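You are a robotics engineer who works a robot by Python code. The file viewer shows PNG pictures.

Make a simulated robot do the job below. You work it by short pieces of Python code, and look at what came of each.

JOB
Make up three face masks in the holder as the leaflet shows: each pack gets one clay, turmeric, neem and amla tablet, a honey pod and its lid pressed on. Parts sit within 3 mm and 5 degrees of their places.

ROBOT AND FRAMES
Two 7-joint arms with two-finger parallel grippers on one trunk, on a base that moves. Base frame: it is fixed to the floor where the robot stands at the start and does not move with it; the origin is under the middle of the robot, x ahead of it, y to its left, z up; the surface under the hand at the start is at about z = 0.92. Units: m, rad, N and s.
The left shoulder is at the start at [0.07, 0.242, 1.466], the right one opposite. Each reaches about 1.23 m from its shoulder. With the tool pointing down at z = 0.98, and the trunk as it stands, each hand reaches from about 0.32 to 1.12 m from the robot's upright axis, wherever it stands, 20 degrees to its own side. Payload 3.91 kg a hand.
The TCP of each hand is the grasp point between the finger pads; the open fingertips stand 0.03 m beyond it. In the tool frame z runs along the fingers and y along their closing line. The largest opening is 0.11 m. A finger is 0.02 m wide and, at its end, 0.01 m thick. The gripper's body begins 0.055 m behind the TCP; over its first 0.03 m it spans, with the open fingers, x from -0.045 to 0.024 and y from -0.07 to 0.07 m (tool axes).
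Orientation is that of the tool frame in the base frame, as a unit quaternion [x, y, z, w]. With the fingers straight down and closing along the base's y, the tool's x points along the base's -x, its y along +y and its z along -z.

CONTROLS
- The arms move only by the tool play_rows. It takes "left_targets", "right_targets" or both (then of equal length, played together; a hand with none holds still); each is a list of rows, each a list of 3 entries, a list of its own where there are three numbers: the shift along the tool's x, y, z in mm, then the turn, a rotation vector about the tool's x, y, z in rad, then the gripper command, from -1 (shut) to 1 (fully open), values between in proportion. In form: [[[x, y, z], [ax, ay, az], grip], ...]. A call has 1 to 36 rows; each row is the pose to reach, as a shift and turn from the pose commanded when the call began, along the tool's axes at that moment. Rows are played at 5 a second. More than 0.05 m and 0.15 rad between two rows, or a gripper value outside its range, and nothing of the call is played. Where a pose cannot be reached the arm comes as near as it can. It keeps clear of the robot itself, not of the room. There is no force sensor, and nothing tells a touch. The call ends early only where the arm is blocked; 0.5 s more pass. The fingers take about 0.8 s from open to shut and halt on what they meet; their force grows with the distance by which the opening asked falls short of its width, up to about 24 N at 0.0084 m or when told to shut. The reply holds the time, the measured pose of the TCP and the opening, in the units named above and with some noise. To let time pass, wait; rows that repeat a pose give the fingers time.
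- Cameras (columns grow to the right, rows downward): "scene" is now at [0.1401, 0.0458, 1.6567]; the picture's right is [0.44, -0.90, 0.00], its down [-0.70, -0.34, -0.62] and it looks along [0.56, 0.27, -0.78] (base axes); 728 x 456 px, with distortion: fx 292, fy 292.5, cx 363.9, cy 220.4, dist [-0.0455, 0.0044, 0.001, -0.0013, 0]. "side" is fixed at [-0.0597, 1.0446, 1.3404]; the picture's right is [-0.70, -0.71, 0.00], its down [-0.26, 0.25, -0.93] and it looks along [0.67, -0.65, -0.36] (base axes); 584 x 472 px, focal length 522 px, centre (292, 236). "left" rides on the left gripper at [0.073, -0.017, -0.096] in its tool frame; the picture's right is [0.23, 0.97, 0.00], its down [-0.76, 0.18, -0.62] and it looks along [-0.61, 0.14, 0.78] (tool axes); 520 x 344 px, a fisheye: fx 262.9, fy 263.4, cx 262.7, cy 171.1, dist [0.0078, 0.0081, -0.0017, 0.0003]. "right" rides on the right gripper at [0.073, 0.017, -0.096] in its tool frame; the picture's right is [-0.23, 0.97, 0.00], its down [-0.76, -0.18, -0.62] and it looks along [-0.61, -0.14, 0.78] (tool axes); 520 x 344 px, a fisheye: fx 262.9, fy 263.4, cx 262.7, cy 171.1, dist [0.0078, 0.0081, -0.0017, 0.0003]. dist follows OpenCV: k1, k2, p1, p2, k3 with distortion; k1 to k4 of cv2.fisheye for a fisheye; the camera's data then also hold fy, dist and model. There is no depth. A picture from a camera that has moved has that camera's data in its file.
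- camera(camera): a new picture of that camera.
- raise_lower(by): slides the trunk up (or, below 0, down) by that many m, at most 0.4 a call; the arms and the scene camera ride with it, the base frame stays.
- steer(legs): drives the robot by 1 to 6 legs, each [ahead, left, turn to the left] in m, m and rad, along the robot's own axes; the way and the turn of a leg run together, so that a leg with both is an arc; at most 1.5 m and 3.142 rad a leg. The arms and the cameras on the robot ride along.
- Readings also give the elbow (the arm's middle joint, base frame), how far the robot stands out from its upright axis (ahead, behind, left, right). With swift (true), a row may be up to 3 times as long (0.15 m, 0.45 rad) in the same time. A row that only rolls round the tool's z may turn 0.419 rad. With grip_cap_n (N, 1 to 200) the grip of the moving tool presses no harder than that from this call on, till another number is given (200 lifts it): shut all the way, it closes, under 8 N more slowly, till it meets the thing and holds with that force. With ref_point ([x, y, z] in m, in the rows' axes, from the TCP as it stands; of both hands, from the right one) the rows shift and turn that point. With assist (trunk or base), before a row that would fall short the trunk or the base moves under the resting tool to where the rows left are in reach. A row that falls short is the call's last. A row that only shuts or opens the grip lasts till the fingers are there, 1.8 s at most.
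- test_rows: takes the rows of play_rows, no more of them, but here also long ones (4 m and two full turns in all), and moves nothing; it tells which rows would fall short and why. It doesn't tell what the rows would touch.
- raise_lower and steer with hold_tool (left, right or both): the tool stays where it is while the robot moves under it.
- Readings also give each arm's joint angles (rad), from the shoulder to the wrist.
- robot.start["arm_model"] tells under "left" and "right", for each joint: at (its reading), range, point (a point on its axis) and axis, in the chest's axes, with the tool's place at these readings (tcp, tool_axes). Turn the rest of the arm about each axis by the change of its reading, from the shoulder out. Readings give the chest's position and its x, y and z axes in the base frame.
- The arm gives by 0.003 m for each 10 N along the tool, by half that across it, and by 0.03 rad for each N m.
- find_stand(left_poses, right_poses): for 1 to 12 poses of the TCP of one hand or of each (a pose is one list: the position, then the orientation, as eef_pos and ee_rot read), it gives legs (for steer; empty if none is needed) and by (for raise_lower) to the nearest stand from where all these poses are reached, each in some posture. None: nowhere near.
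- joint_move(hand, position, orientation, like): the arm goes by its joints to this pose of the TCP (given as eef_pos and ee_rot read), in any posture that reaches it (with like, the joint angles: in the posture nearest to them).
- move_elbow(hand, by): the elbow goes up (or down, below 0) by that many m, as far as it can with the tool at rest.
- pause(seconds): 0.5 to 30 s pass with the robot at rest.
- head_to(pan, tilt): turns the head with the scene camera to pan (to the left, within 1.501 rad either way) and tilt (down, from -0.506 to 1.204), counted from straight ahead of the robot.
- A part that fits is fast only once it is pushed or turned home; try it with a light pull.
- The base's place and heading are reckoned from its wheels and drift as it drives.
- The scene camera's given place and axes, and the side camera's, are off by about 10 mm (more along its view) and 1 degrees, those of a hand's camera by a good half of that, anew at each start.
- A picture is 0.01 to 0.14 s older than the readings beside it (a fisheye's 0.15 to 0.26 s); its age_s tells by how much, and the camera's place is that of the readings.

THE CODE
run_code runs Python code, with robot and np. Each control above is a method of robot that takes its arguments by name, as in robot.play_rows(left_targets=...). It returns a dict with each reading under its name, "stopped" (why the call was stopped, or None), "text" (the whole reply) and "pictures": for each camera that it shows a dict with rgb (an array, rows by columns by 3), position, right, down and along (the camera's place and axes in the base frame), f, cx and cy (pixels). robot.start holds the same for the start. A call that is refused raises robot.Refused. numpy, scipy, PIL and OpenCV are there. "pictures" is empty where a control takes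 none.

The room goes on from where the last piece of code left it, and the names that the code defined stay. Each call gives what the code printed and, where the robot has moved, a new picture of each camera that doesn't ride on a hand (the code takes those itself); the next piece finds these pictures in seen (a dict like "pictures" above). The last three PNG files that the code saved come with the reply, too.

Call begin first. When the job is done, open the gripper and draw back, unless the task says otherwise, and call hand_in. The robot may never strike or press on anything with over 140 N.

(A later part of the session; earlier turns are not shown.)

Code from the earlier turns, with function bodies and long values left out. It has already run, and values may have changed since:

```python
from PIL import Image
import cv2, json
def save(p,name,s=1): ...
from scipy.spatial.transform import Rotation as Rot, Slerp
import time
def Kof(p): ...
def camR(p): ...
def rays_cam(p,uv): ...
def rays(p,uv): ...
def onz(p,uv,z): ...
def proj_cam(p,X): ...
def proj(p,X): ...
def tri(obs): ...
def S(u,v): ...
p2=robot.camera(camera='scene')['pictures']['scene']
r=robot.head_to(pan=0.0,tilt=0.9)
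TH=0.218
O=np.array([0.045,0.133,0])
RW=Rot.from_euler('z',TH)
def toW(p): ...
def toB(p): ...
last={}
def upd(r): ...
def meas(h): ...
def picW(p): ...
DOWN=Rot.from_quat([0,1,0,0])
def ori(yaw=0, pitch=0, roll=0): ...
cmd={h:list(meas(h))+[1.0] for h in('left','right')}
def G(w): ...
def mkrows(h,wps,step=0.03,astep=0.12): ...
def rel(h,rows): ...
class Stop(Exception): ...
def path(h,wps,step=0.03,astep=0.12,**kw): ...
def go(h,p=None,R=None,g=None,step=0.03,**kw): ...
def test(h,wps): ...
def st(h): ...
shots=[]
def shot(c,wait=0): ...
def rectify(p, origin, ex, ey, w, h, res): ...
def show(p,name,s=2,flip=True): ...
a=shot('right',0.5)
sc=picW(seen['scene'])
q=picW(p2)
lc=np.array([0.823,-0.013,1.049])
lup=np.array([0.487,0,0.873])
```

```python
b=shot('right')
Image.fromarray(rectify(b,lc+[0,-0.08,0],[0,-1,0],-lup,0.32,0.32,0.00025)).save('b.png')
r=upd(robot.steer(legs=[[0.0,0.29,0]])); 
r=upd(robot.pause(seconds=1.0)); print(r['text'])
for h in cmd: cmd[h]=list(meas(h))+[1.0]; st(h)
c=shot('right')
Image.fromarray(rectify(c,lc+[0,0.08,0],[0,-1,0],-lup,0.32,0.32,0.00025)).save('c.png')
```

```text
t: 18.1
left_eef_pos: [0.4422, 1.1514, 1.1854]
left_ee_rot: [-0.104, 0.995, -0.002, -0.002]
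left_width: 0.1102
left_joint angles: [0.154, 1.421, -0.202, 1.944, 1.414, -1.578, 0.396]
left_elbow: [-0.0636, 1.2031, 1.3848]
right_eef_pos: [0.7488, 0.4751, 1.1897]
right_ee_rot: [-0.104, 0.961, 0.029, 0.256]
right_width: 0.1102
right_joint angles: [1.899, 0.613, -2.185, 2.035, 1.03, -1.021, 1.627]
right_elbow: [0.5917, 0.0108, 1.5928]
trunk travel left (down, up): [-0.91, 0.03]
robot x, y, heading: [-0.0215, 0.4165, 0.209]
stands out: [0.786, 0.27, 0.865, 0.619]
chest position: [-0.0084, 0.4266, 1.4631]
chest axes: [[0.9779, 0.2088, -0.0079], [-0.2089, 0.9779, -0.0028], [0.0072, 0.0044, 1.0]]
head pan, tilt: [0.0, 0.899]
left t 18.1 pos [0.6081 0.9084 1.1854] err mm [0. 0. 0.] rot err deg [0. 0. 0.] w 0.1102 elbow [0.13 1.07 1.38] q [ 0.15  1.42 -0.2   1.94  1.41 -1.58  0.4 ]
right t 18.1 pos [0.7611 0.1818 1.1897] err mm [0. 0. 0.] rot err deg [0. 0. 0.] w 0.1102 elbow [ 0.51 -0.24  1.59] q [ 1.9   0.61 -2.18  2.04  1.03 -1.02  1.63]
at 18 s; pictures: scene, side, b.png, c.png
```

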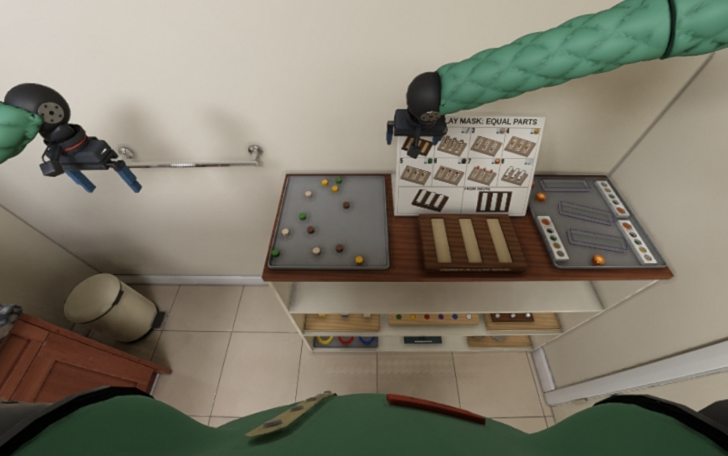

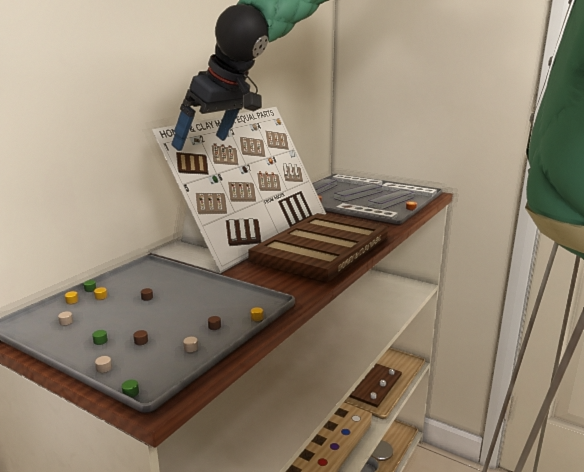

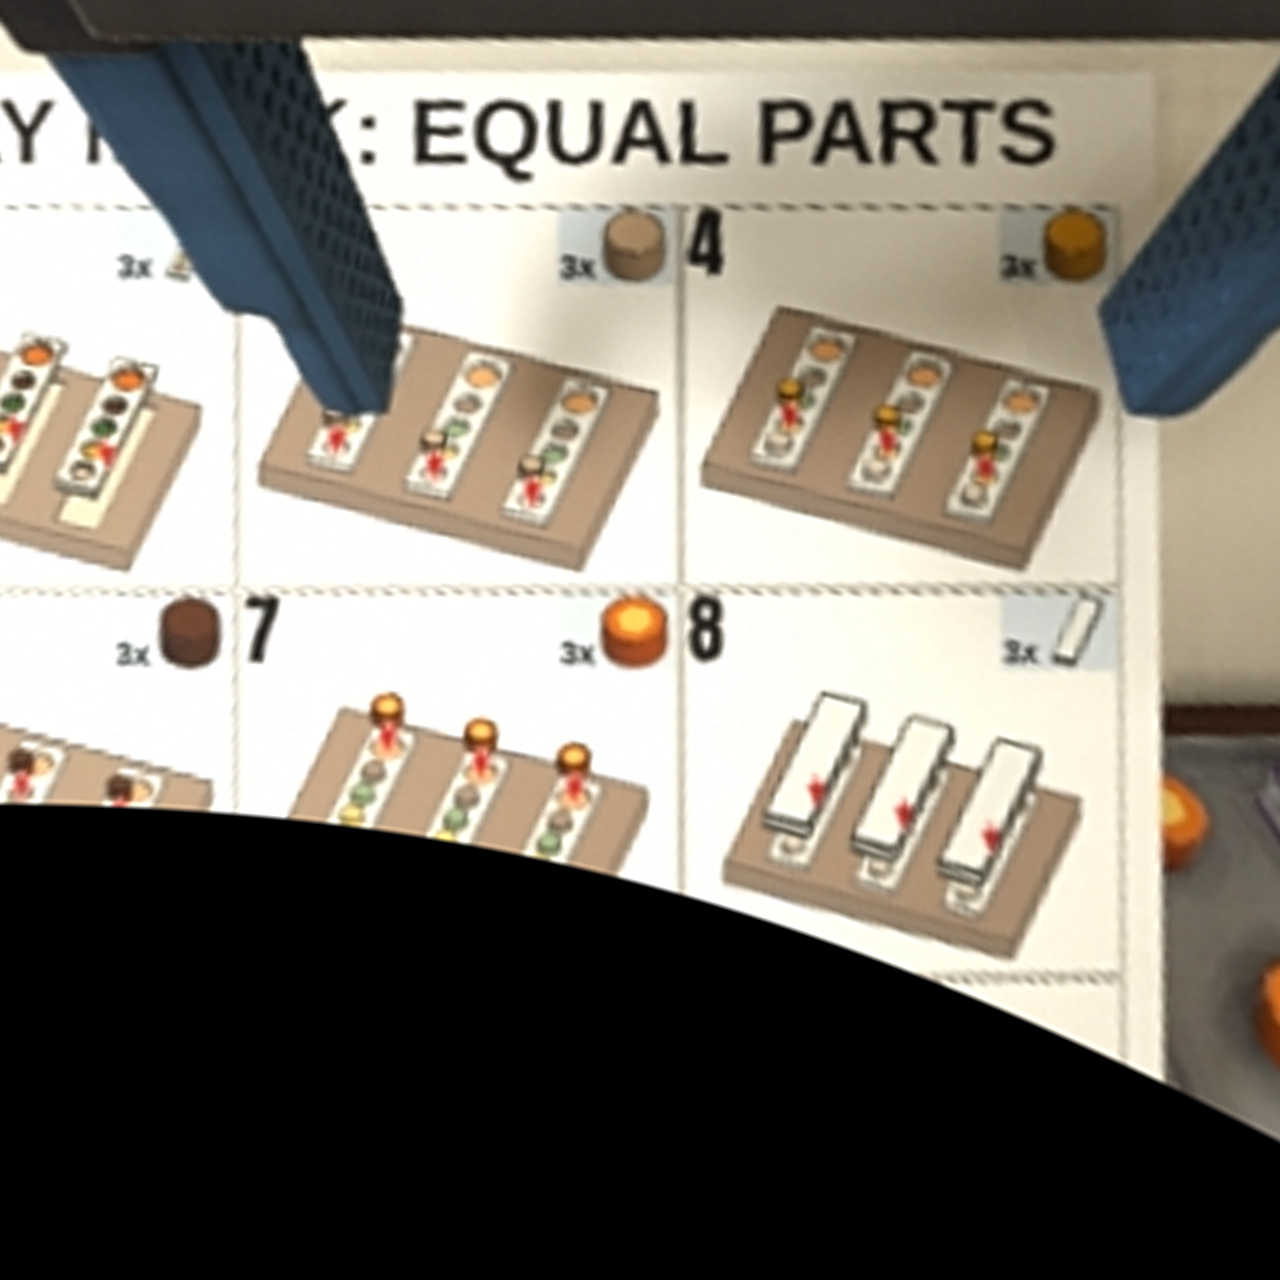

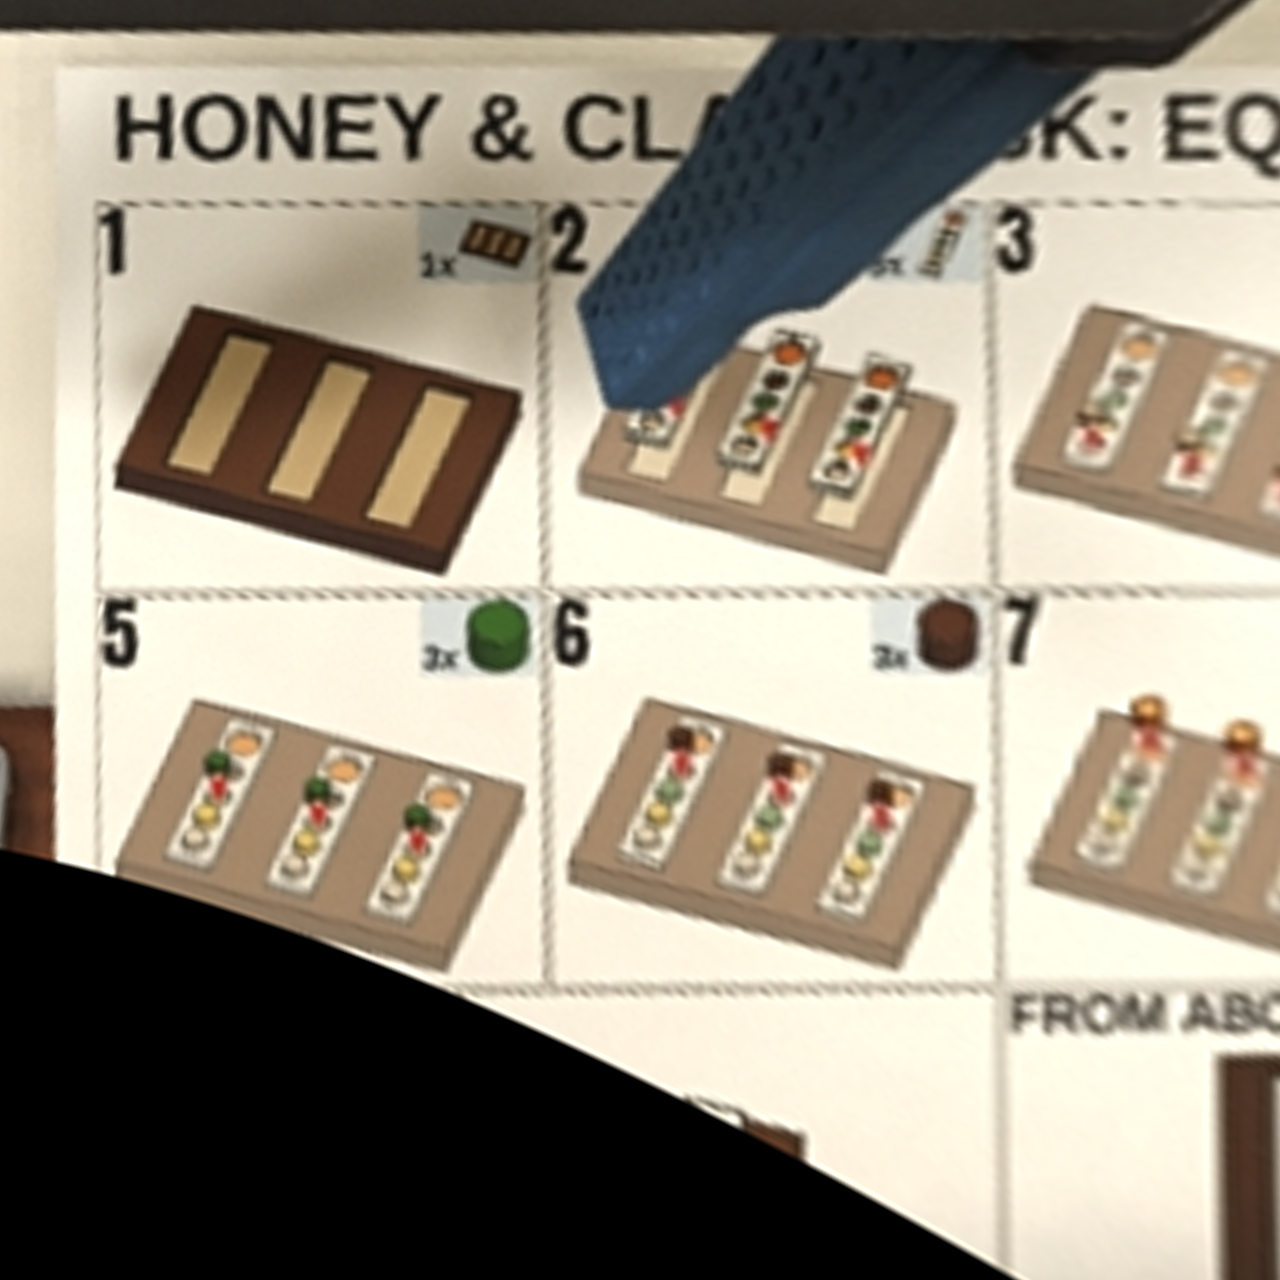

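```python
go('right',[0.70,-0.02,1.10],ori(0,20),1); st('right')
a=shot('right',0.5)
Image.fromarray(rectify(a,lc+[0,0,0]-lup*0.07,[0,-1,0],-lup,0.44,0.18,0.0003)).save('a.png')
go('right',[0.66,-0.02,1.12],ori(0,-8),1); st('right')
b=shot('right',0.5); show(b,'b.png',2.5)
print(test('right',[([0.66,-0.38,1.12],ori(0,-8),1),([0.78,-0.42,1.12],ori(0,-8),1)]))
```

```text
right t 20.2 pos [ 0.6985 -0.0188  1.0994] err mm [-1.5  1.2 -0.6] rot err deg [0.   0.07 0.1 ] w 0.1102 elbow [ 0.37 -0.4   1.49] q [ 1.72  1.02 -2.14  2.08  1.04 -1.    1.24]
right t 22.1 pos [ 0.6586 -0.0209  1.1195] err mm [-1.4 -0.9 -0.5] rot err deg [0.21 0.06 0.28] w 0.1102 elbow [ 0.39 -0.38  1.51] q [ 1.79  0.98 -2.15  1.99  1.64 -1.23  0.93]
every row is in reach
at 23 s; pictures: scene, side, a.png, b.png
```

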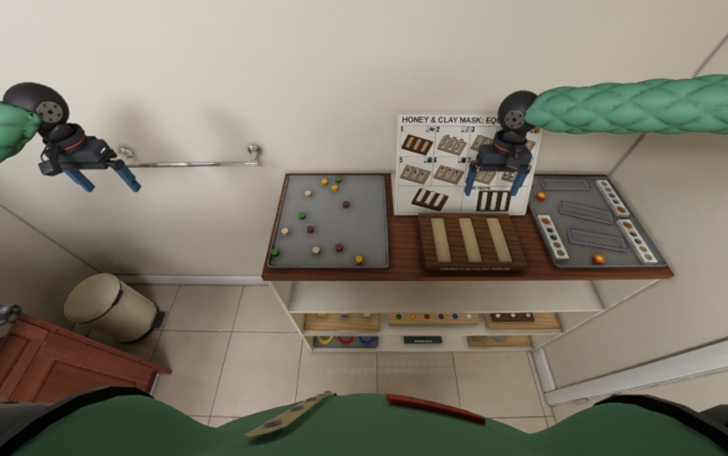

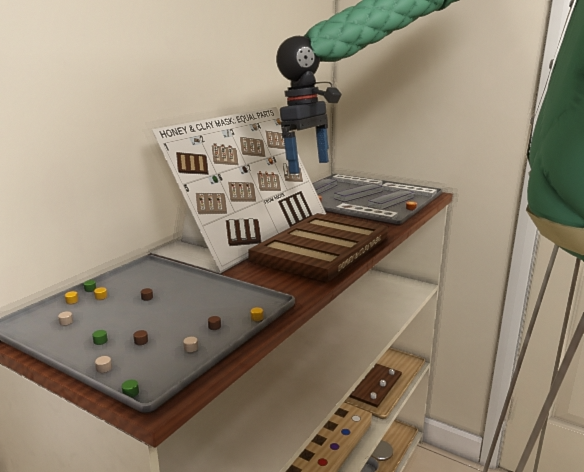

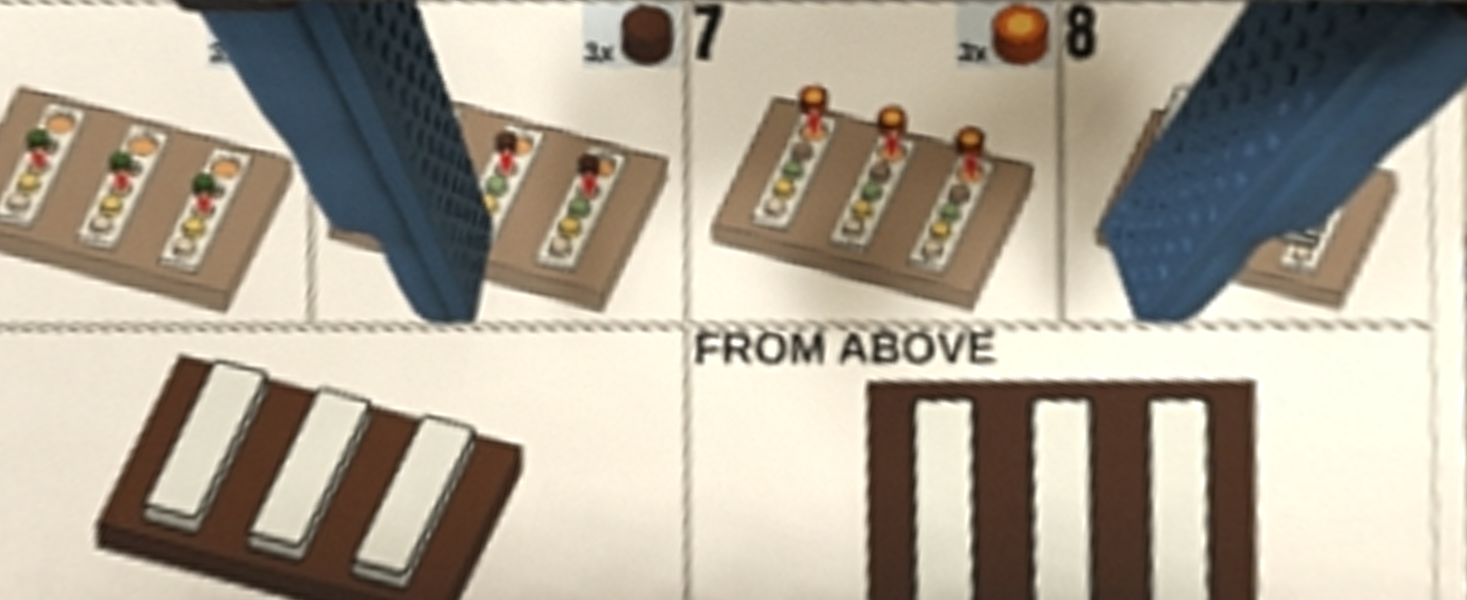

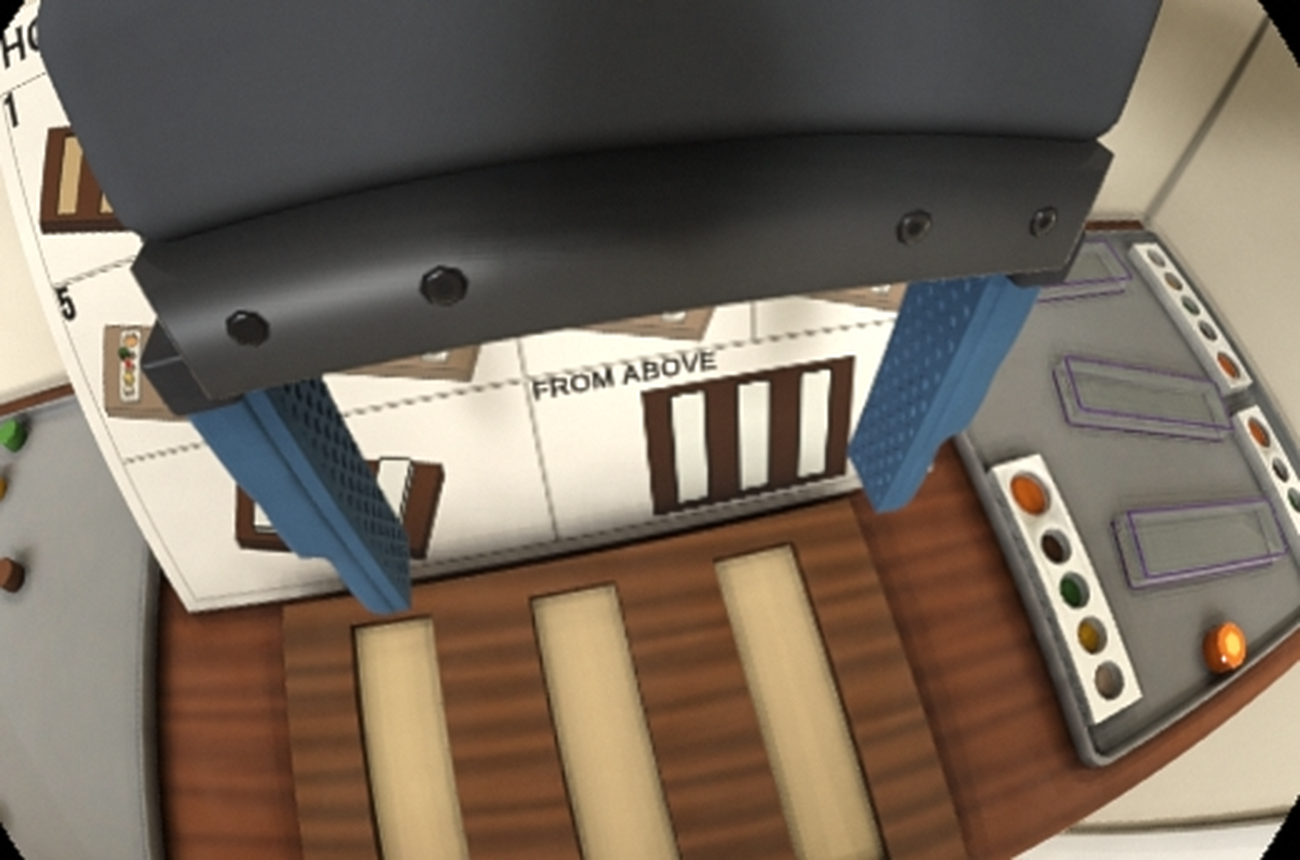

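```python
print(last['right_ee_rot'],last['right_eef_pos'])
calR=[a,b]
for p,o in [([0.60,-0.02,1.12],(0,0,0)),([0.62,-0.10,1.05],(0,0,0)),([0.62,-0.06,1.10],(45,0,0)),([0.66,-0.08,1.10],(85,0,0)),([0.62,-0.10,1.12],(20,15,15)),([0.60,0.04,1.10],(-40,0,0)),([0.66,0.03,1.10],(-80,0,0)),([0.62,0.04,1.12],(-15,15,-15)),([0.66,0.0,1.04],(0,-15,0))]:
    go('right',p,ori(*o),1); s=shot('right',0.6); calR.append(s); st('right')
def sheet(L,name,cols=3,s=1.0):
    ims=[cv2.resize(np.ascontiguousarray(p['rgb'][::-1,::-1]),None,fx=s,fy=s) if isinstance(p,dict) else p for p in L]
    while len(ims)%cols: ims.append(np.zeros_like(ims[0]))
    Image.fromarray(np.vstack([np.hstack(ims[i:i+cols]) for i in range(0,len(ims),cols)])).save(name)
sheet(calR[2:],'a.png')
```

```text
[-0.111, 0.991, -0.006, -0.07] [0.6925, 0.2551, 1.1194]
right t 24.7 pos [ 0.5978 -0.0206  1.1174] err mm [-2.2 -0.6 -2.6] rot err deg [-0.24 -0.09  0.25] w 0.1102 elbow [ 0.35 -0.41  1.51] q [ 1.8   1.07 -2.18  2.18  1.41 -1.17  1.09]
right t 27.1 pos [ 0.6202 -0.0999  1.049 ] err mm [ 0.2  0.1 -1. ] rot err deg [-0.24 -0.09  0.25] w 0.1102 elbow [ 0.31 -0.43  1.47] q [ 1.67  1.15 -2.15  2.04  1.36 -1.11  0.92]
right t 29.9 pos [ 0.6196 -0.0589  1.0984] err mm [-0.4  1.1 -1.6] rot err deg [ 0.    0.   -0.36] w 0.1102 elbow [ 0.33 -0.42  1.49] q [ 1.75  1.12 -2.15  2.11  1.41 -1.17  0.21]
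right t 32.2 pos [ 0.661  -0.0785  1.0993] err mm [ 1.   1.5 -0.7] rot err deg [-0.  -0.  -0.2] w 0.1102 elbow [ 0.34 -0.41  1.5 ] q [ 1.78  1.08 -2.17  2.01  1.48 -1.15 -0.57]
right t 35.8 pos [ 0.6188 -0.0997  1.1191] err mm [-1.2  0.3 -0.9] rot err deg [ 0.19  0.04 -0.13] w 0.1102 elbow [ 0.23 -0.47  1.48] q [ 1.7   1.33 -2.07  2.1   1.57 -0.88  0.32]
right t 39.1 pos [0.5993 0.0408 1.0992] err mm [-0.7  0.8 -0.8] rot err deg [-0.1  -0.21 -0.03] w 0.1102 elbow [ 0.4  -0.38  1.48] q [ 1.67  0.98 -2.07  2.18  1.36 -1.19  1.92]
right t 41.5 pos [0.6587 0.0317 1.099 ] err mm [-1.3  1.7 -1. ] rot err deg [-0.08 -0.08  0.1 ] w 0.1102 elbow [ 0.41 -0.37  1.48] q [ 1.63  0.94 -2.01  2.04  1.41 -1.21  2.5 ]
right t 45.0 pos [0.6185 0.0412 1.1187] err mm [-1.5  1.2 -1.3] rot err deg [ 0.03 -0.1  -0.27] w 0.1102 elbow [ 0.45 -0.33  1.52] q [ 1.76  0.83 -2.18  2.2   1.14 -1.4   1.74]
right t 47.3 pos [0.6589 0.0001 1.0384] err mm [-1.1  0.1 -1.6] rot err deg [ 0.23 -0.12 -0.13] w 0.1102 elbow [ 0.43 -0.35  1.47] q [ 1.61  0.88 -2.12  1.86  1.67 -1.21  0.91]
at 47 s; pictures: scene, side, a.png
```

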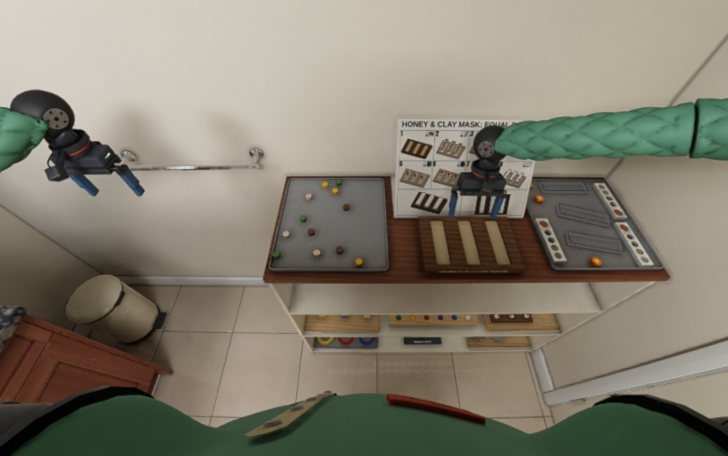

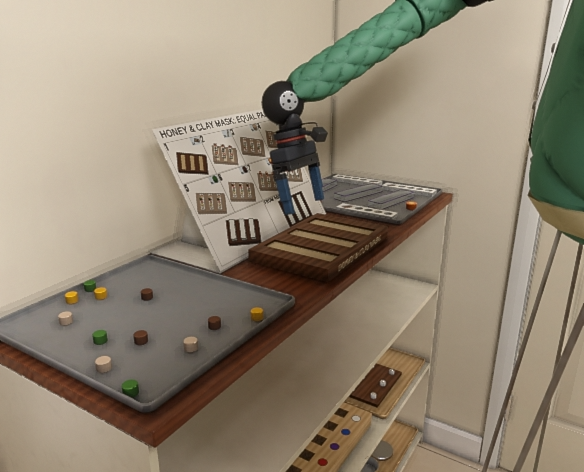

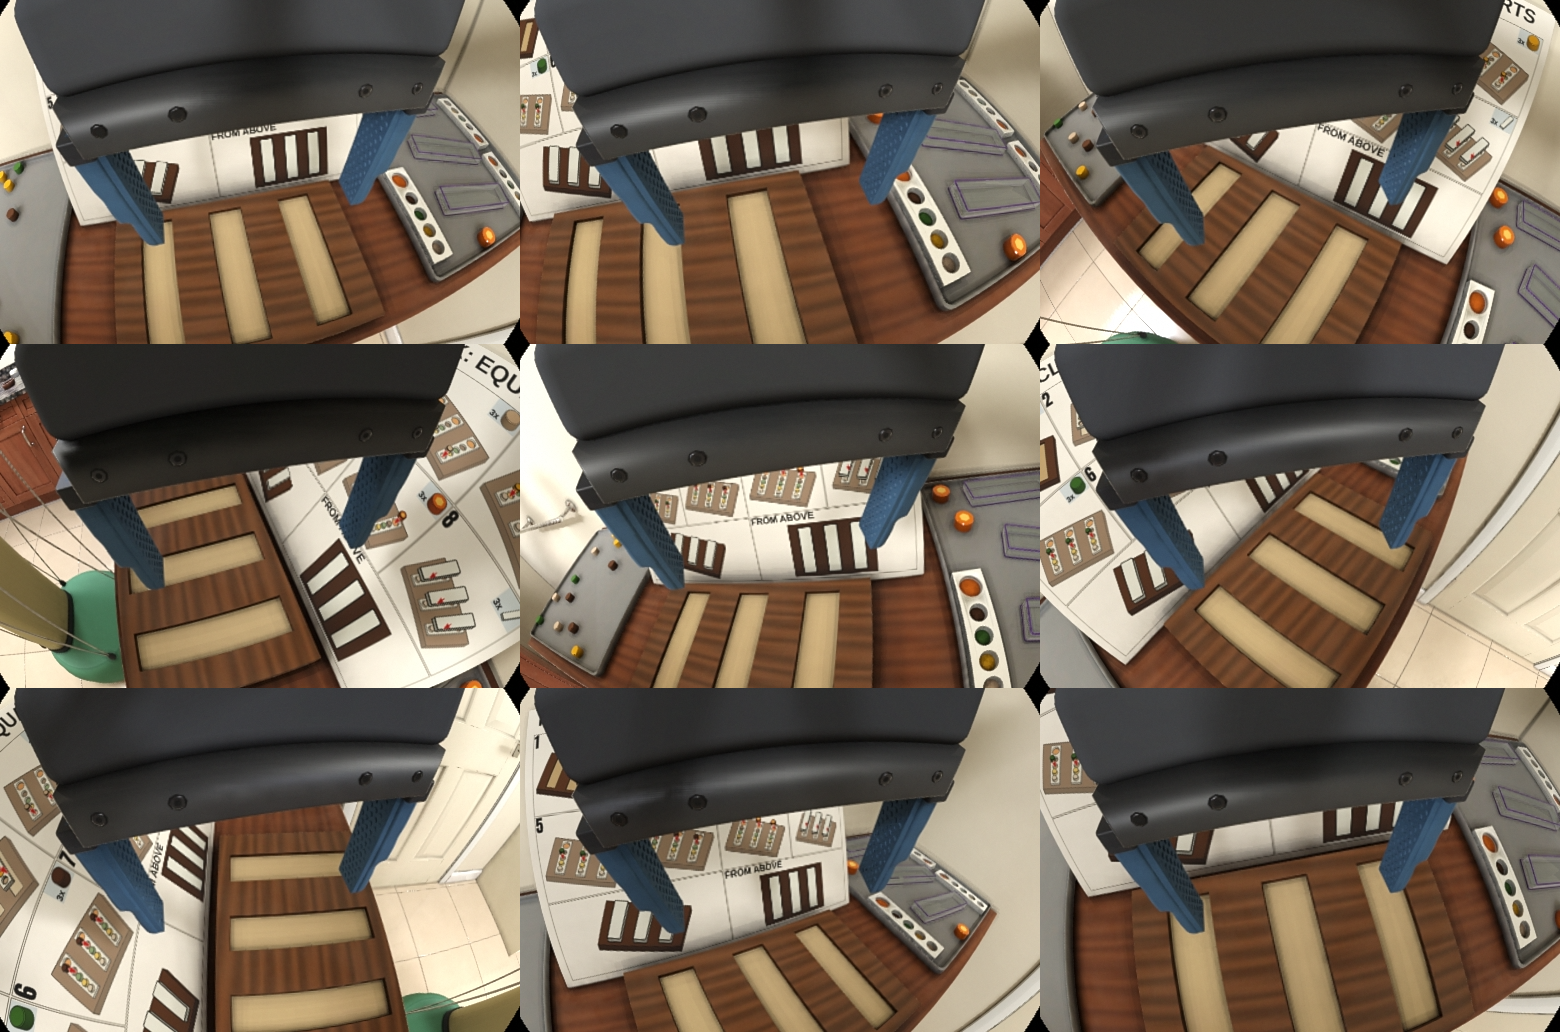

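```python
from scipy.optimize import least_squares
from scipy.sparse import lil_matrix
def polymask(polys,s):
    m=np.full((344,520),255,np.uint8)
    for P in polys: cv2.fillPoly(m,[np.round(np.array(P)/s).astype(np.int32)],0)
    m=m[::-1,::-1].copy(); yy,xx=np.mgrid[:344,:520]; m[np.hypot(xx-262,yy-171)>275]=0
    return cv2.erode(m,np.ones((7,7),np.uint8))
MASK={'right':polymask([[(30,0),(55,110),(130,270),(140,350),(175,415),(1070,285),(1115,150),(1160,0)],[(185,405),(320,375),(410,535),(410,612),(365,612),(300,555)],[(905,280),(1040,285),(985,395),(890,515),(870,512),(848,465)]],2.5)}
CAL={'left':np.zeros(6),'right':np.zeros(6)}
def corr(p,c=None,d=None):
    c=CAL.get(p['cam'],np.zeros(6)) if c is None else c
    R=camR(p); o=np.array(p['position'])+R@c[:3]; R=R@Rot.from_rotvec(c[3:]).as_matrix()
    if d is not None: o=o+d[:3]; R=Rot.from_rotvec(d[3:]).as_matrix()@R
    q=dict(p); q['position']=o; q['right'],q['down'],q['along']=R.T
    return q
def rectm(p,*a):
    im=rectify(p,*a); q=dict(p); q['rgb']=MASK[p['cam']]
    return im,rectify(q,*a)>250
def track(views,plane,res,half=22,search=22,maxf=25,thr=0.85,mincos=0.35):
    org,ex,ey,w,h=plane; org,ex,ey=[np.array(v,float) for v in(org,ex,ey)]; n=np.cross(ex,ey)
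    Rs=[rectm(corr(p),org,ex,ey,w,h,res) for p in views]
    Gs=[cv2.GaussianBlur(cv2.cvtColor(r[0],cv2.COLOR_RGB2GRAY).astype(np.float32),(0,0),1.5) for r in Rs]
    Ms=[cv2.erode(r[1].astype(np.uint8),np.ones((2*half+1,2*half+1),np.uint8),borderValue=0) for r in Rs]
    ny,nx=Gs[0].shape; to3=lambda x,y: org+(x-nx/2)*res*ex+(y-ny/2)*res*ey
    tracks=[]; used=np.ones((ny,nx),np.uint8)
    for i in np.argsort([-m.sum() for m in Ms]):
        F=cv2.goodFeaturesToTrack(Gs[i],maxf,0.08,half,mask=Ms[i]*used,blockSize=15)
        if F is None: continue
        for x,y in F.reshape(-1,2).astype(int):
            if min(x,y,nx-1-x,ny-1-y)<half+search: continue
            T=Gs[i][y-half:y+half+1,x-half:x+half+1]; X=to3(x,y); ob=[]
            for j,p in enumerate(views):
                d=X-p['position']; 
                if abs(d@n)/np.linalg.norm(d)<mincos: continue
                W=Gs[j][y-half-search:y+half+search+1,x-half-search:x+half+search+1]
                c=cv2.matchTemplate(W,T,cv2.TM_CCOEFF_NORMED); _,mx,_,(u,v)=cv2.minMaxLoc(c)
                if mx<thr or u in(0,2*search) or v in(0,2*search) or not Ms[j][y+v-search,x+u-search]: continue
                du=0.5*(c[v,u-1]-c[v,u+1])/(c[v,u-1]-2*c[v,u]+c[v,u+1]); dv=0.5*(c[v-1,u]-c[v+1,u])/(c[v-1,u]-2*c[v,u]+c[v+1,u])
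                ob.append((j,proj(corr(p),to3(x+u-search+du,y+v-search+dv))[0]))
            if len(ob)>=3: tracks.append((X,ob)); cv2.circle(used,(int(x),int(y)),half,0,-1)
    return tracks
def BA(views,tracks,sp=0.0005,sr=0.002,spx=0.4):
    cams=sorted({p['cam'] for p in views}); nc=len(cams); nv=len(views); nt=len(tracks)
    ob=[[] for _ in views]
    for k,(X,o) in enumerate(tracks):
        for j,uv in o: ob[j].append((k,uv))
    idx=[np.array([k for k,_ in o],int) for o in ob]; UV=[np.array([u for _,u in o]).reshape(-1,2) for o in ob]
    x0=np.r_[np.concatenate([CAL[c] for c in cams]),np.zeros(6*nv),np.concatenate([t[0] for t in tracks])]
    def f(x):
        P=x[6*(nc+nv):].reshape(-1,3); out=[]
        for j,p in enumerate(views):
            ci=cams.index(p['cam'])
            if len(idx[j]): out.append(((proj(corr(p,x[6*ci:6*ci+6],x[6*(nc+j):6*(nc+j+1)]),P[idx[j]])-UV[j])/spx).ravel())
        out.append((x[6*nc:6*(nc+nv)].reshape(-1,6)/np.r_[[sp]*3,[sr]*3]).ravel())
        out.append((x[:6*nc].reshape(-1,6)/np.r_[[0.01]*3,[0.02]*3]).ravel())
        return np.concatenate(out)
    no=sum(len(i) for i in idx); J=lil_matrix((2*no+6*nv+6*nc,len(x0)),dtype=int); r=0
    for j in range(nv):
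        for k in idx[j]:
            J[r:r+2,:6*nc]=1; J[r:r+2,6*(nc+j):6*(nc+j+1)]=1; J[r:r+2,6*(nc+nv)+3*k:6*(nc+nv)+3*k+3]=1; r+=2
    for i in range(6*nv): J[r+i,6*nc+i]=1
    for i in range(6*nc): J[r+6*nv+i,i]=1
    from scipy.optimize._numdiff import approx_derivative, group_columns
    J=J.tocsr(); grp=group_columns(J); x=x0.copy()
    for it in range(12):
        e=f(x); A=approx_derivative(f,x,method='2-point',abs_step=1e-6,sparsity=(J,grp)).toarray()
        w=np.ones(len(e)); en=np.repeat(np.linalg.norm(e[:2*no].reshape(-1,2),axis=1),2)
        w[:2*no]=1/(1+(en/(2.0 if it>2 else 10))**2)
        H=A.T@(A*w[:,None]); x-=np.linalg.solve(H+1e-3*np.eye(len(x)),A.T@(w*e))
    e=f(x)[:2*no].reshape(-1,2)*spx; C=np.linalg.inv(H+1e-3*np.eye(len(x)))
    print('obs',no,'per view',[len(i) for i in idx],'median px',np.median(np.linalg.norm(e,axis=1)).round(3))
    for i,c in enumerate(cams): print(c,'mm',(x[6*i:6*i+3]*1000).round(2),'deg',np.degrees(x[6*i+3:6*i+6]).round(2),'sd',(np.sqrt(np.diag(C))[6*i:6*i+6]*np.r_[[1000]*3,[57.3]*3]).round(2))
    D=x[6*nc:6*(nc+nv)].reshape(-1,6); print((D*np.r_[[1000]*3,[57.3]*3]).round(2))
    return {c:x[6*i:6*i+6] for i,c in enumerate(cams)},D,x[6*(nc+nv):].reshape(-1,3)
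LP=[lc,[0,-1,0],-lup,0.46,0.33]; HP=[[0.64,-0.02,0.948],[0,-1,0],[-1,0,0],0.33,0.24]
t0=time.time()
t1=track(calR,LP,0.0005); t2=track(calR,HP,0.0005); print(len(t1),len(t2),time.time()-t0)
c,D,P=BA(calR,t1+t2); print(time.time()-t0)
print(P[len(t1):])
```

```text
code11:27: RuntimeWarning: overflow encountered in scalar negative
  for i in np.argsort([-m.sum() for m in Ms]):
18 64 6.956189870834351
obs 529 per view [39, 54, 49, 56, 57, 42, 61, 48, 33, 58, 32] median px 0.34
right mm [-0.42  2.53 -7.51] deg [-0.13  0.53 -0.61] sd [0.72 0.76 1.1  0.1  0.15 0.17]
[[ 0.04  0.32  0.37  0.23  0.01 -0.02]
 [-0.09 -0.47  0.79 -0.09  0.13 -0.04]
 [-0.31  0.12  0.37  0.02  0.01  0.11]
 [-0.56  0.53 -0.28 -0.06 -0.2  -0.01]
 [ 0.56  0.22  0.98  0.04 -0.12  0.02]
 [ 0.69  0.43 -0.94  0.04 -0.06 -0.17]
 [-1.19 -0.05  0.14 -0.09  0.13  0.01]
 [ 0.2  -0.51  0.18  0.07 -0.05 -0.02]
 [ 0.62 -0.03 -0.4   0.02 -0.13  0.13]
 [-0.03 -0.62 -0.43 -0.15  0.07  0.14]
 [ 0.07  0.04 -0.78 -0.05  0.07 -0.03]]
8.01866888999939
[[ 0.7228 -0.0618  0.9438]
 [ 0.7236 -0.0932  0.9434]
 [ 0.7242 -0.1242  0.9439]
 [ 0.7191 -0.0489  0.9404]
 [ 0.7206 -0.1463  0.9409]
 [ 0.6858 -0.1024  0.943 ]
 [ 0.6841 -0.0163  0.9432]
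 [ 0.6837  0.0151  0.9431]
 [ 0.685  -0.0708  0.9431]
 [ 0.7146 -0.1199  0.9412]
 [ 0.7176  0.0043  0.9389]
 [ 0.7148 -0.0872  0.9401]
 [ 0.6812  0.1001  0.9449]
 [ 0.6827  0.0688  0.9442]
 [ 0.7022 -0.1448  0.9446]
 [ 0.7241 -0.1355  0.9441]
 [ 0.7222 -0.0723  0.945 ]
 [ 0.7227 -0.1036  0.9454]
 [ 0.7189  0.0674  0.9397]
 [ 0.719  -0.1556  0.937 ]
 [ 0.6606 -0.0633  0.944 ]
 [ 0.6564 -0.0242  0.9437]
 [ 0.5963  0.0226  0.9434]
 [ 0.6621 -0.1379  0.9467]
 [ 0.5946 -0.1386  0.9466]
 [ 0.6583 -0.1121  0.9437]
 [ 0.6672  0.1101  0.9446]
 [ 0.5945 -0.0253  0.9435]
 [ 0.7427  0.0023  0.924 ]
 [ 0.6238  0.0234  0.9436]
 [ 0.6716  0.0615  0.9447]
 [ 0.5978  0.0599  0.9449]
 [ 0.6721  0.0243  0.9433]
 [ 0.6281 -0.0253  0.9437]
 [ 0.6241  0.0605  0.9449]
 [ 0.5958 -0.1135  0.9435]
 [ 0.6564  0.024   0.9434]
 [ 0.5926 -0.0647  0.9436]
 [ 0.6276 -0.0639  0.9438]
 [ 0.6416  0.0237  0.9436]
 [ 0.6581  0.0607  0.945 ]
 [ 0.7205 -0.0447  0.9392]
 [ 0.7301 -0.0448  0.9499]
 [ 0.7146 -0.1309  0.9394]
 [ 0.5693 -0.0256  0.9433]
 [ 0.7351 -0.0719  0.9508]
 [ 0.6301 -0.1377  0.9468]
 [ 0.6521 -0.138   0.9467]
 [ 0.5511 -0.0253  0.9427]
 [ 0.5671 -0.062   0.9439]
 [ 0.6769 -0.0233  0.9429]
 [ 0.6775 -0.137   0.9468]
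 [ 0.6314 -0.1105  0.9433]
 [ 0.6418 -0.0633  0.9441]
 [ 0.6778 -0.1087  0.9427]
 [ 0.6351  0.0204  0.944 ]
 [ 0.6422  0.0638  0.945 ]
 [ 0.6446 -0.0212  0.9437]
 [ 0.7149 -0.1     0.9402]
 [ 0.7305  0.1155  0.9641]
 [ 0.7098 -0.0058  0.9594]
 [ 0.6193  0.1099  0.9444]
 [ 0.635   0.11    0.9445]
 [ 0.7274  0.0788  0.9563]]
at 47 s; pictures: none, as the robot has not moved
```

```python
CAL['right']=c['right']
Pl=P[:len(t1)]; cen=Pl.mean(0); n=np.linalg.svd(Pl-cen)[2][2]; n*=np.sign(n[2]); print(cen,n,(Pl-cen)@n*1000)
lc=lc-((lc-cen)@n)*n; ley=np.cross([0,0,1],n); ley/=np.linalg.norm(ley); lup=np.cross(n,ley); lup*=np.sign(lup[2]); ley*=-np.sign(ley[1]); print(lc,ley,lup)
LP=[lc,ley,-lup,0.46,0.33]
t1=track(calR,LP,0.0005,half=16,search=12,maxf=40,thr=0.88); print(len(t1))
c,D,P=BA(calR,t1)
CAL['right']=c['right']
ims=[rectify(corr(p),[0.64,-0.02,0.9435],[0,-1,0],[-1,0,0],0.33,0.24,0.0006) for p in calR[2:]]
sheet(ims,'a.png')
```

```text
[0.7667 0.0521 0.9775] [-0.9098  0.0969  0.4036] [  5.623   -1.9563   6.6088  -3.1057  18.816   35.5499  -8.1523  -9.743  -12.6634  -1.8683  -4.742  -26.4478   4.3574 -10.9757   4.778  -12.698
  -8.1743  24.7937]
[ 0.7969 -0.0102  1.0606] [-0.1059 -0.9944  0.    ] [ 0.4013 -0.0427  0.915 ]
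50
obs 230 per view [40, 27, 14, 19, 25, 15, 30, 9, 8, 39, 4] median px 0.16
right mm [-0.3   1.02 -7.95] deg [-0.26  0.38 -0.46] sd [0.95 1.03 1.23 0.14 0.19 0.21]
[[ 0.22  0.49  0.27  0.05 -0.05 -0.03]
 [-0.29 -0.35  0.33 -0.09  0.02 -0.07]
 [ 0.1   0.18 -0.27  0.05  0.02  0.05]
 [-0.09 -0.15 -0.24  0.12  0.02 -0.1 ]
 [ 0.37  0.34  0.44  0.01 -0.14  0.12]
 [-0.01  0.08  0.13  0.02 -0.01  0.04]
 [-0.33 -0.3  -0.77 -0.07  0.21 -0.07]
 [ 0.29 -0.19  0.37 -0.   -0.13 -0.05]
 [ 0.18 -0.05  0.14 -0.04 -0.04  0.01]
 [-0.21 -0.13 -0.23 -0.18  0.1   0.15]
 [-0.24  0.09 -0.17  0.03  0.07 -0.01]]
at 47 s; pictures: a.png
```

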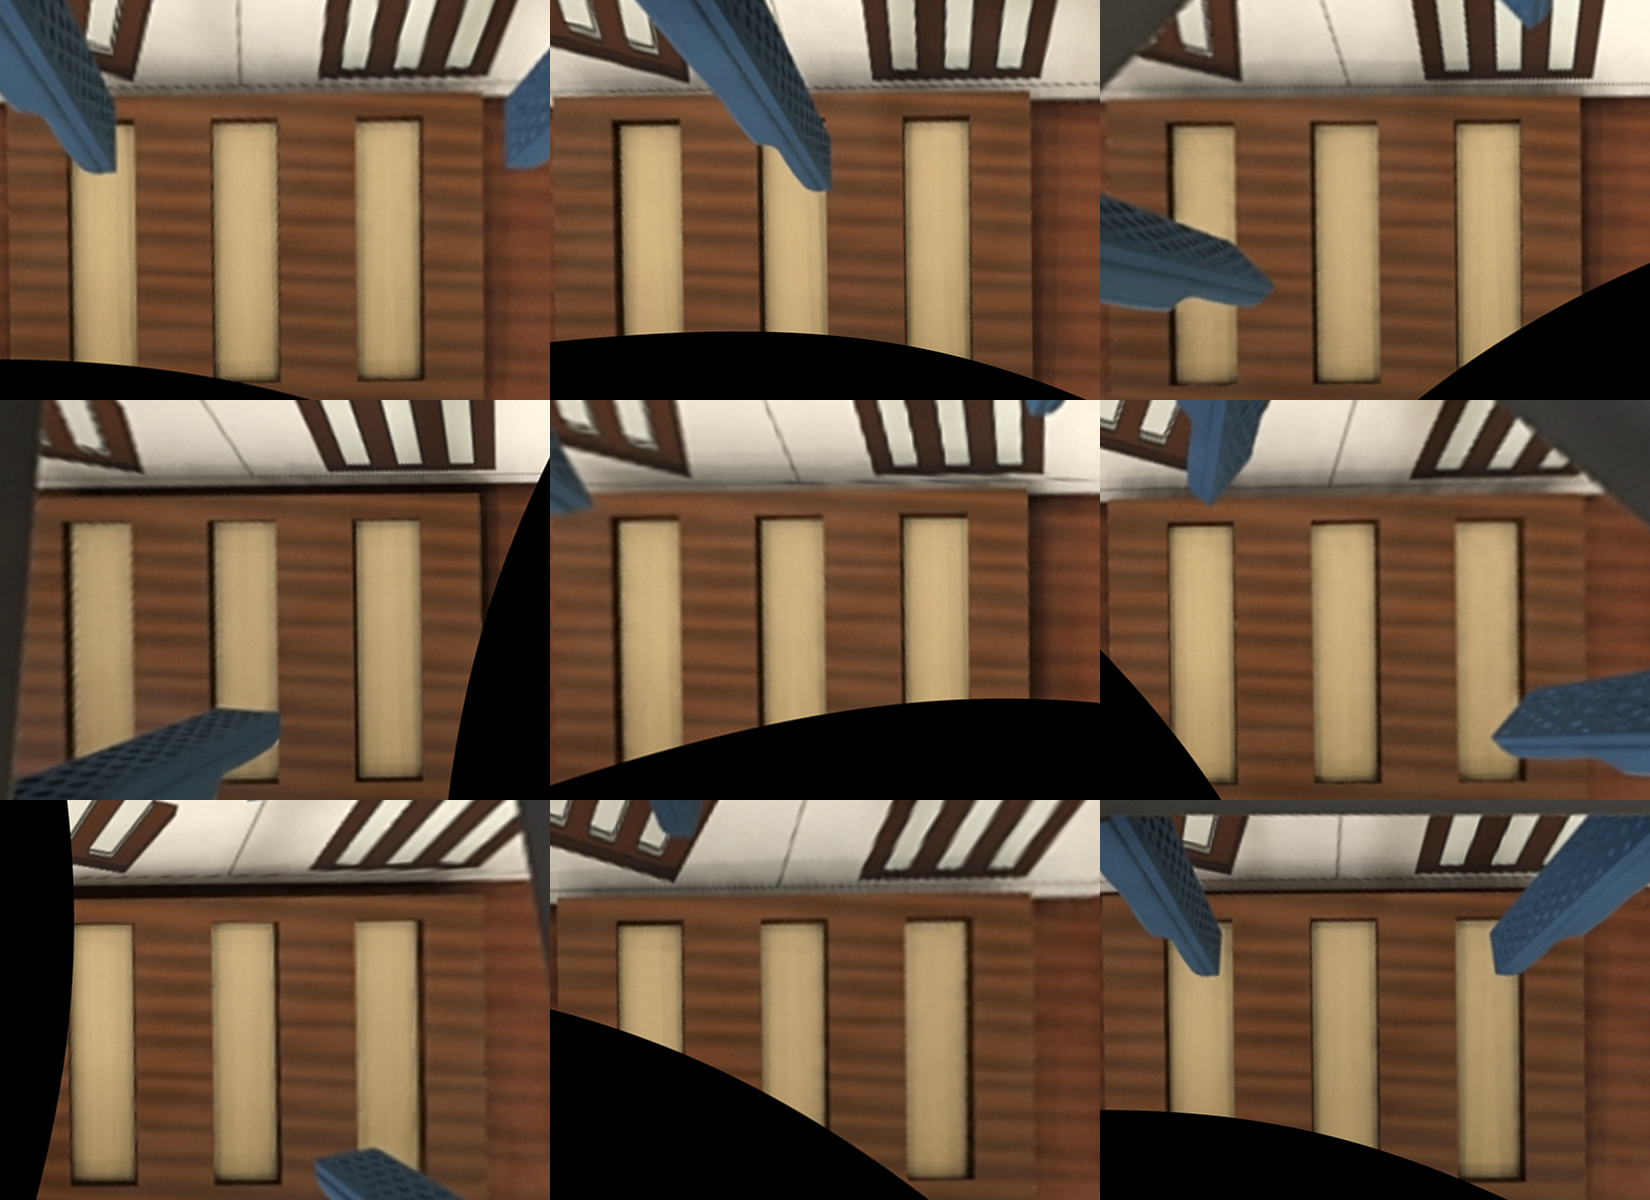

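```python
L=[]
for i in range(6):
    r=upd(robot.pause(seconds=0.5)); s=shot('right'); L.append(np.r_[meas('right')[0],s['position'],s['along'],last['right_joint angles']])
print(np.array(L))
r=robot.camera(camera='right'); print(r.keys())
for i in range(3): s=shot('right'); print(s['position'],s['along'],s['age_s'])
Pl=P.copy()
best=None
rng=np.random.default_rng(0)
for it in range(300):
    A=Pl[rng.choice(len(Pl),3,replace=False)]; n=np.cross(A[1]-A[0],A[2]-A[0]); n/=np.linalg.norm(n); inl=abs((Pl-A[0])@n)<0.0015
    if best is None or inl.sum()>best.sum(): best=inl
Pl=Pl[best]; cen=Pl.mean(0); n=np.linalg.svd(Pl-cen)[2][2]; n*=np.sign(n[2]); print(best.sum(),cen,n,((Pl-cen)@n*1000).std())
lc=np.array([0.823,-0.013,1.049]); lc=lc-((lc-cen)@n)*n; ley=np.cross([0,0,1],n); ley/=np.linalg.norm(ley); lup=np.cross(n,ley); lup*=np.sign(lup[2]); ley*=-np.sign(ley[1]); print(lc,ley,lup)
LP=[lc,ley,-lup,0.46,0.33]
t1=track(calR,LP,0.0005,half=16,search=12,maxf=40,thr=0.88); print(len(t1))
c,D,P=BA(calR,t1)
```

```text
[[ 0.6601  0.0007  1.0392  0.6136  0.0157  1.1509  0.384  -0.1395 -0.9127  1.609   0.883  -2.117   1.864   1.667  -1.213   0.908 ]
 [ 0.6601  0.0005  1.039   0.6137  0.0155  1.1508  0.3838 -0.1395 -0.9128  1.609   0.883  -2.117   1.864   1.667  -1.213   0.908 ]
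 [ 0.6601  0.0005  1.0391  0.6137  0.0155  1.1508  0.3839 -0.1394 -0.9128  1.609   0.883  -2.117   1.864   1.667  -1.213   0.908 ]
 [ 0.6601  0.0005  1.0391  0.6137  0.0155  1.1509  0.3839 -0.1395 -0.9128  1.609   0.883  -2.117   1.864   1.667  -1.213   0.908 ]
 [ 0.6601  0.0005  1.0391  0.6137  0.0155  1.1508  0.3839 -0.1395 -0.9128  1.609   0.883  -2.117   1.864   1.667  -1.213   0.908 ]
 [ 0.6601  0.0005  1.0391  0.6137  0.0155  1.1508  0.3838 -0.1395 -0.9128  1.609   0.883  -2.117   1.864   1.667  -1.213   0.908 ]]
dict_keys(['stopped', 'text', 'taken', 'pictures'])
[0.6137 0.0155 1.1508] [ 0.3838 -0.1395 -0.9128] 0.237
[0.6137 0.0155 1.1508] [ 0.3838 -0.1395 -0.9128] 0.237
[0.6137 0.0155 1.1508] [ 0.3838 -0.1395 -0.9128] 0.237
41 [ 0.7454 -0.0839  0.9734] [-0.8644 -0.0055  0.5028] 0.5510827341753155
[ 0.7975 -0.0132  1.0638] [ 0.0063 -1.      0.    ] [0.5028 0.0032 0.8644]
96
obs 465 per view [93, 42, 29, 28, 35, 37, 57, 27, 32, 76, 9] median px 0.105
right mm [ 1.67  1.15 -6.44] deg [-0.06 -0.04 -0.24] sd [0.69 0.77 1.11 0.1  0.15 0.18]
[[ 0.18 -0.11 -0.1  -0.01  0.   -0.07]
 [-0.2  -0.38  0.27 -0.05  0.02 -0.15]
 [ 0.18  0.29 -0.16  0.07  0.    0.1 ]
 [ 0.16  0.13 -0.53  0.03  0.08 -0.06]
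 [ 0.38  0.47  0.49  0.1  -0.16  0.09]
 [ 0.01  0.26  0.17  0.04  0.01  0.05]
 [-0.7  -0.51 -0.28 -0.05  0.2  -0.02]
 [ 0.47  0.    0.23  0.02 -0.14 -0.02]
 [ 0.14  0.09  0.22 -0.05 -0.07 -0.04]
 [-0.   -0.14 -0.08 -0.04  0.    0.01]
 [-0.62 -0.1  -0.21 -0.11  0.1   0.19]]
at 50 s; pictures: scene, side
```

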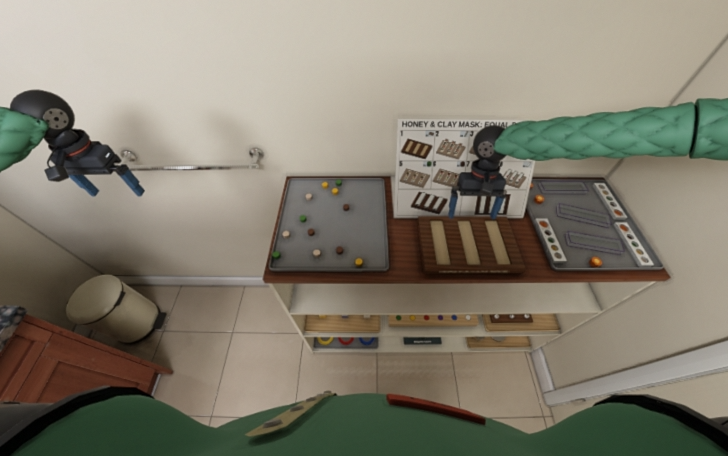

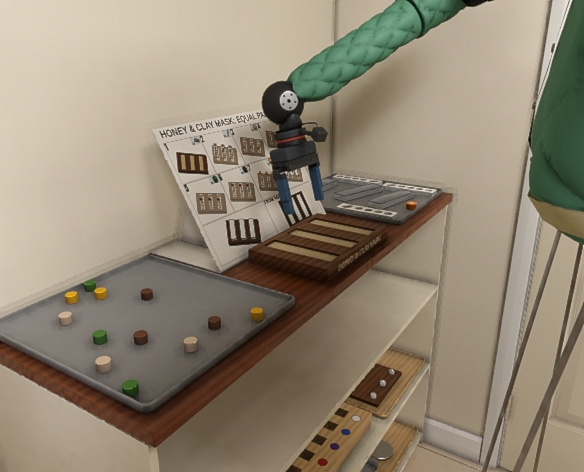

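```python
CAL['right']=c['right']
go('right',[0.64,-0.05,1.12],ori(0,0),1)
trayR=[]
for p,o in [([0.60,-0.30,1.10],(0,0,0)),([0.62,-0.44,1.10],(0,0,0)),([0.76,-0.44,1.10],(0,0,0)),([0.76,-0.36,1.08],(-40,0,0)),([0.70,-0.42,1.08],(-80,0,0))]:
    go('right',p,ori(*o),1); s=shot('right',1.5); trayR.append(s); st('right')
sheet(trayR,'a.png',2,1.5)
Image.fromarray(np.hstack([rectify(corr(p),[0.73,-0.43,0.94],[0,-1,0],[-1,0,0],0.44,0.46,0.0005) for p in trayR[1:3]])).save('b.png')
```

```text
right t 56.5 pos [ 0.5989 -0.2976  1.0988] err mm [-1.1  2.4 -1.2] rot err deg [ 0.01  0.11 -0.2 ] w 0.1102 elbow [ 0.16 -0.49  1.47] q [ 1.71  1.45 -2.08  1.93  1.45 -1.21  0.49]
right t 59.5 pos [ 0.6197 -0.4397  1.0998] err mm [-0.3  0.3 -0.2] rot err deg [ 0.24  0.09 -0.09] w 0.1102 elbow [ 0.15 -0.49  1.47] q [ 1.66  1.48 -2.01  1.67  1.54 -1.22  0.18]
right t 62.5 pos [ 0.758  -0.4407  1.0998] err mm [-2.  -0.7 -0.2] rot err deg [ 0.24  0.09 -0.09] w 0.1102 elbow [ 0.28 -0.45  1.47] q [ 1.61  1.22 -2.    1.35  1.68 -1.18  0.1 ]
right t 66.4 pos [ 0.7591 -0.3609  1.0777] err mm [-0.9 -0.9 -2.3] rot err deg [-0.05 -0.1  -0.03] w 0.1102 elbow [ 0.3  -0.44  1.47] q [ 1.59  1.18 -2.01  1.46  1.62 -1.15  0.96]
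right t 69.6 pos [ 0.6974 -0.4188  1.079 ] err mm [-2.6  1.2 -1. ] rot err deg [-0.08 -0.08  0.1 ] w 0.1102 elbow [ 0.24 -0.47  1.47] q [ 1.57  1.32 -1.98  1.51  1.59 -1.15  1.58]
at 70 s; pictures: scene, side, a.png, b.png
```

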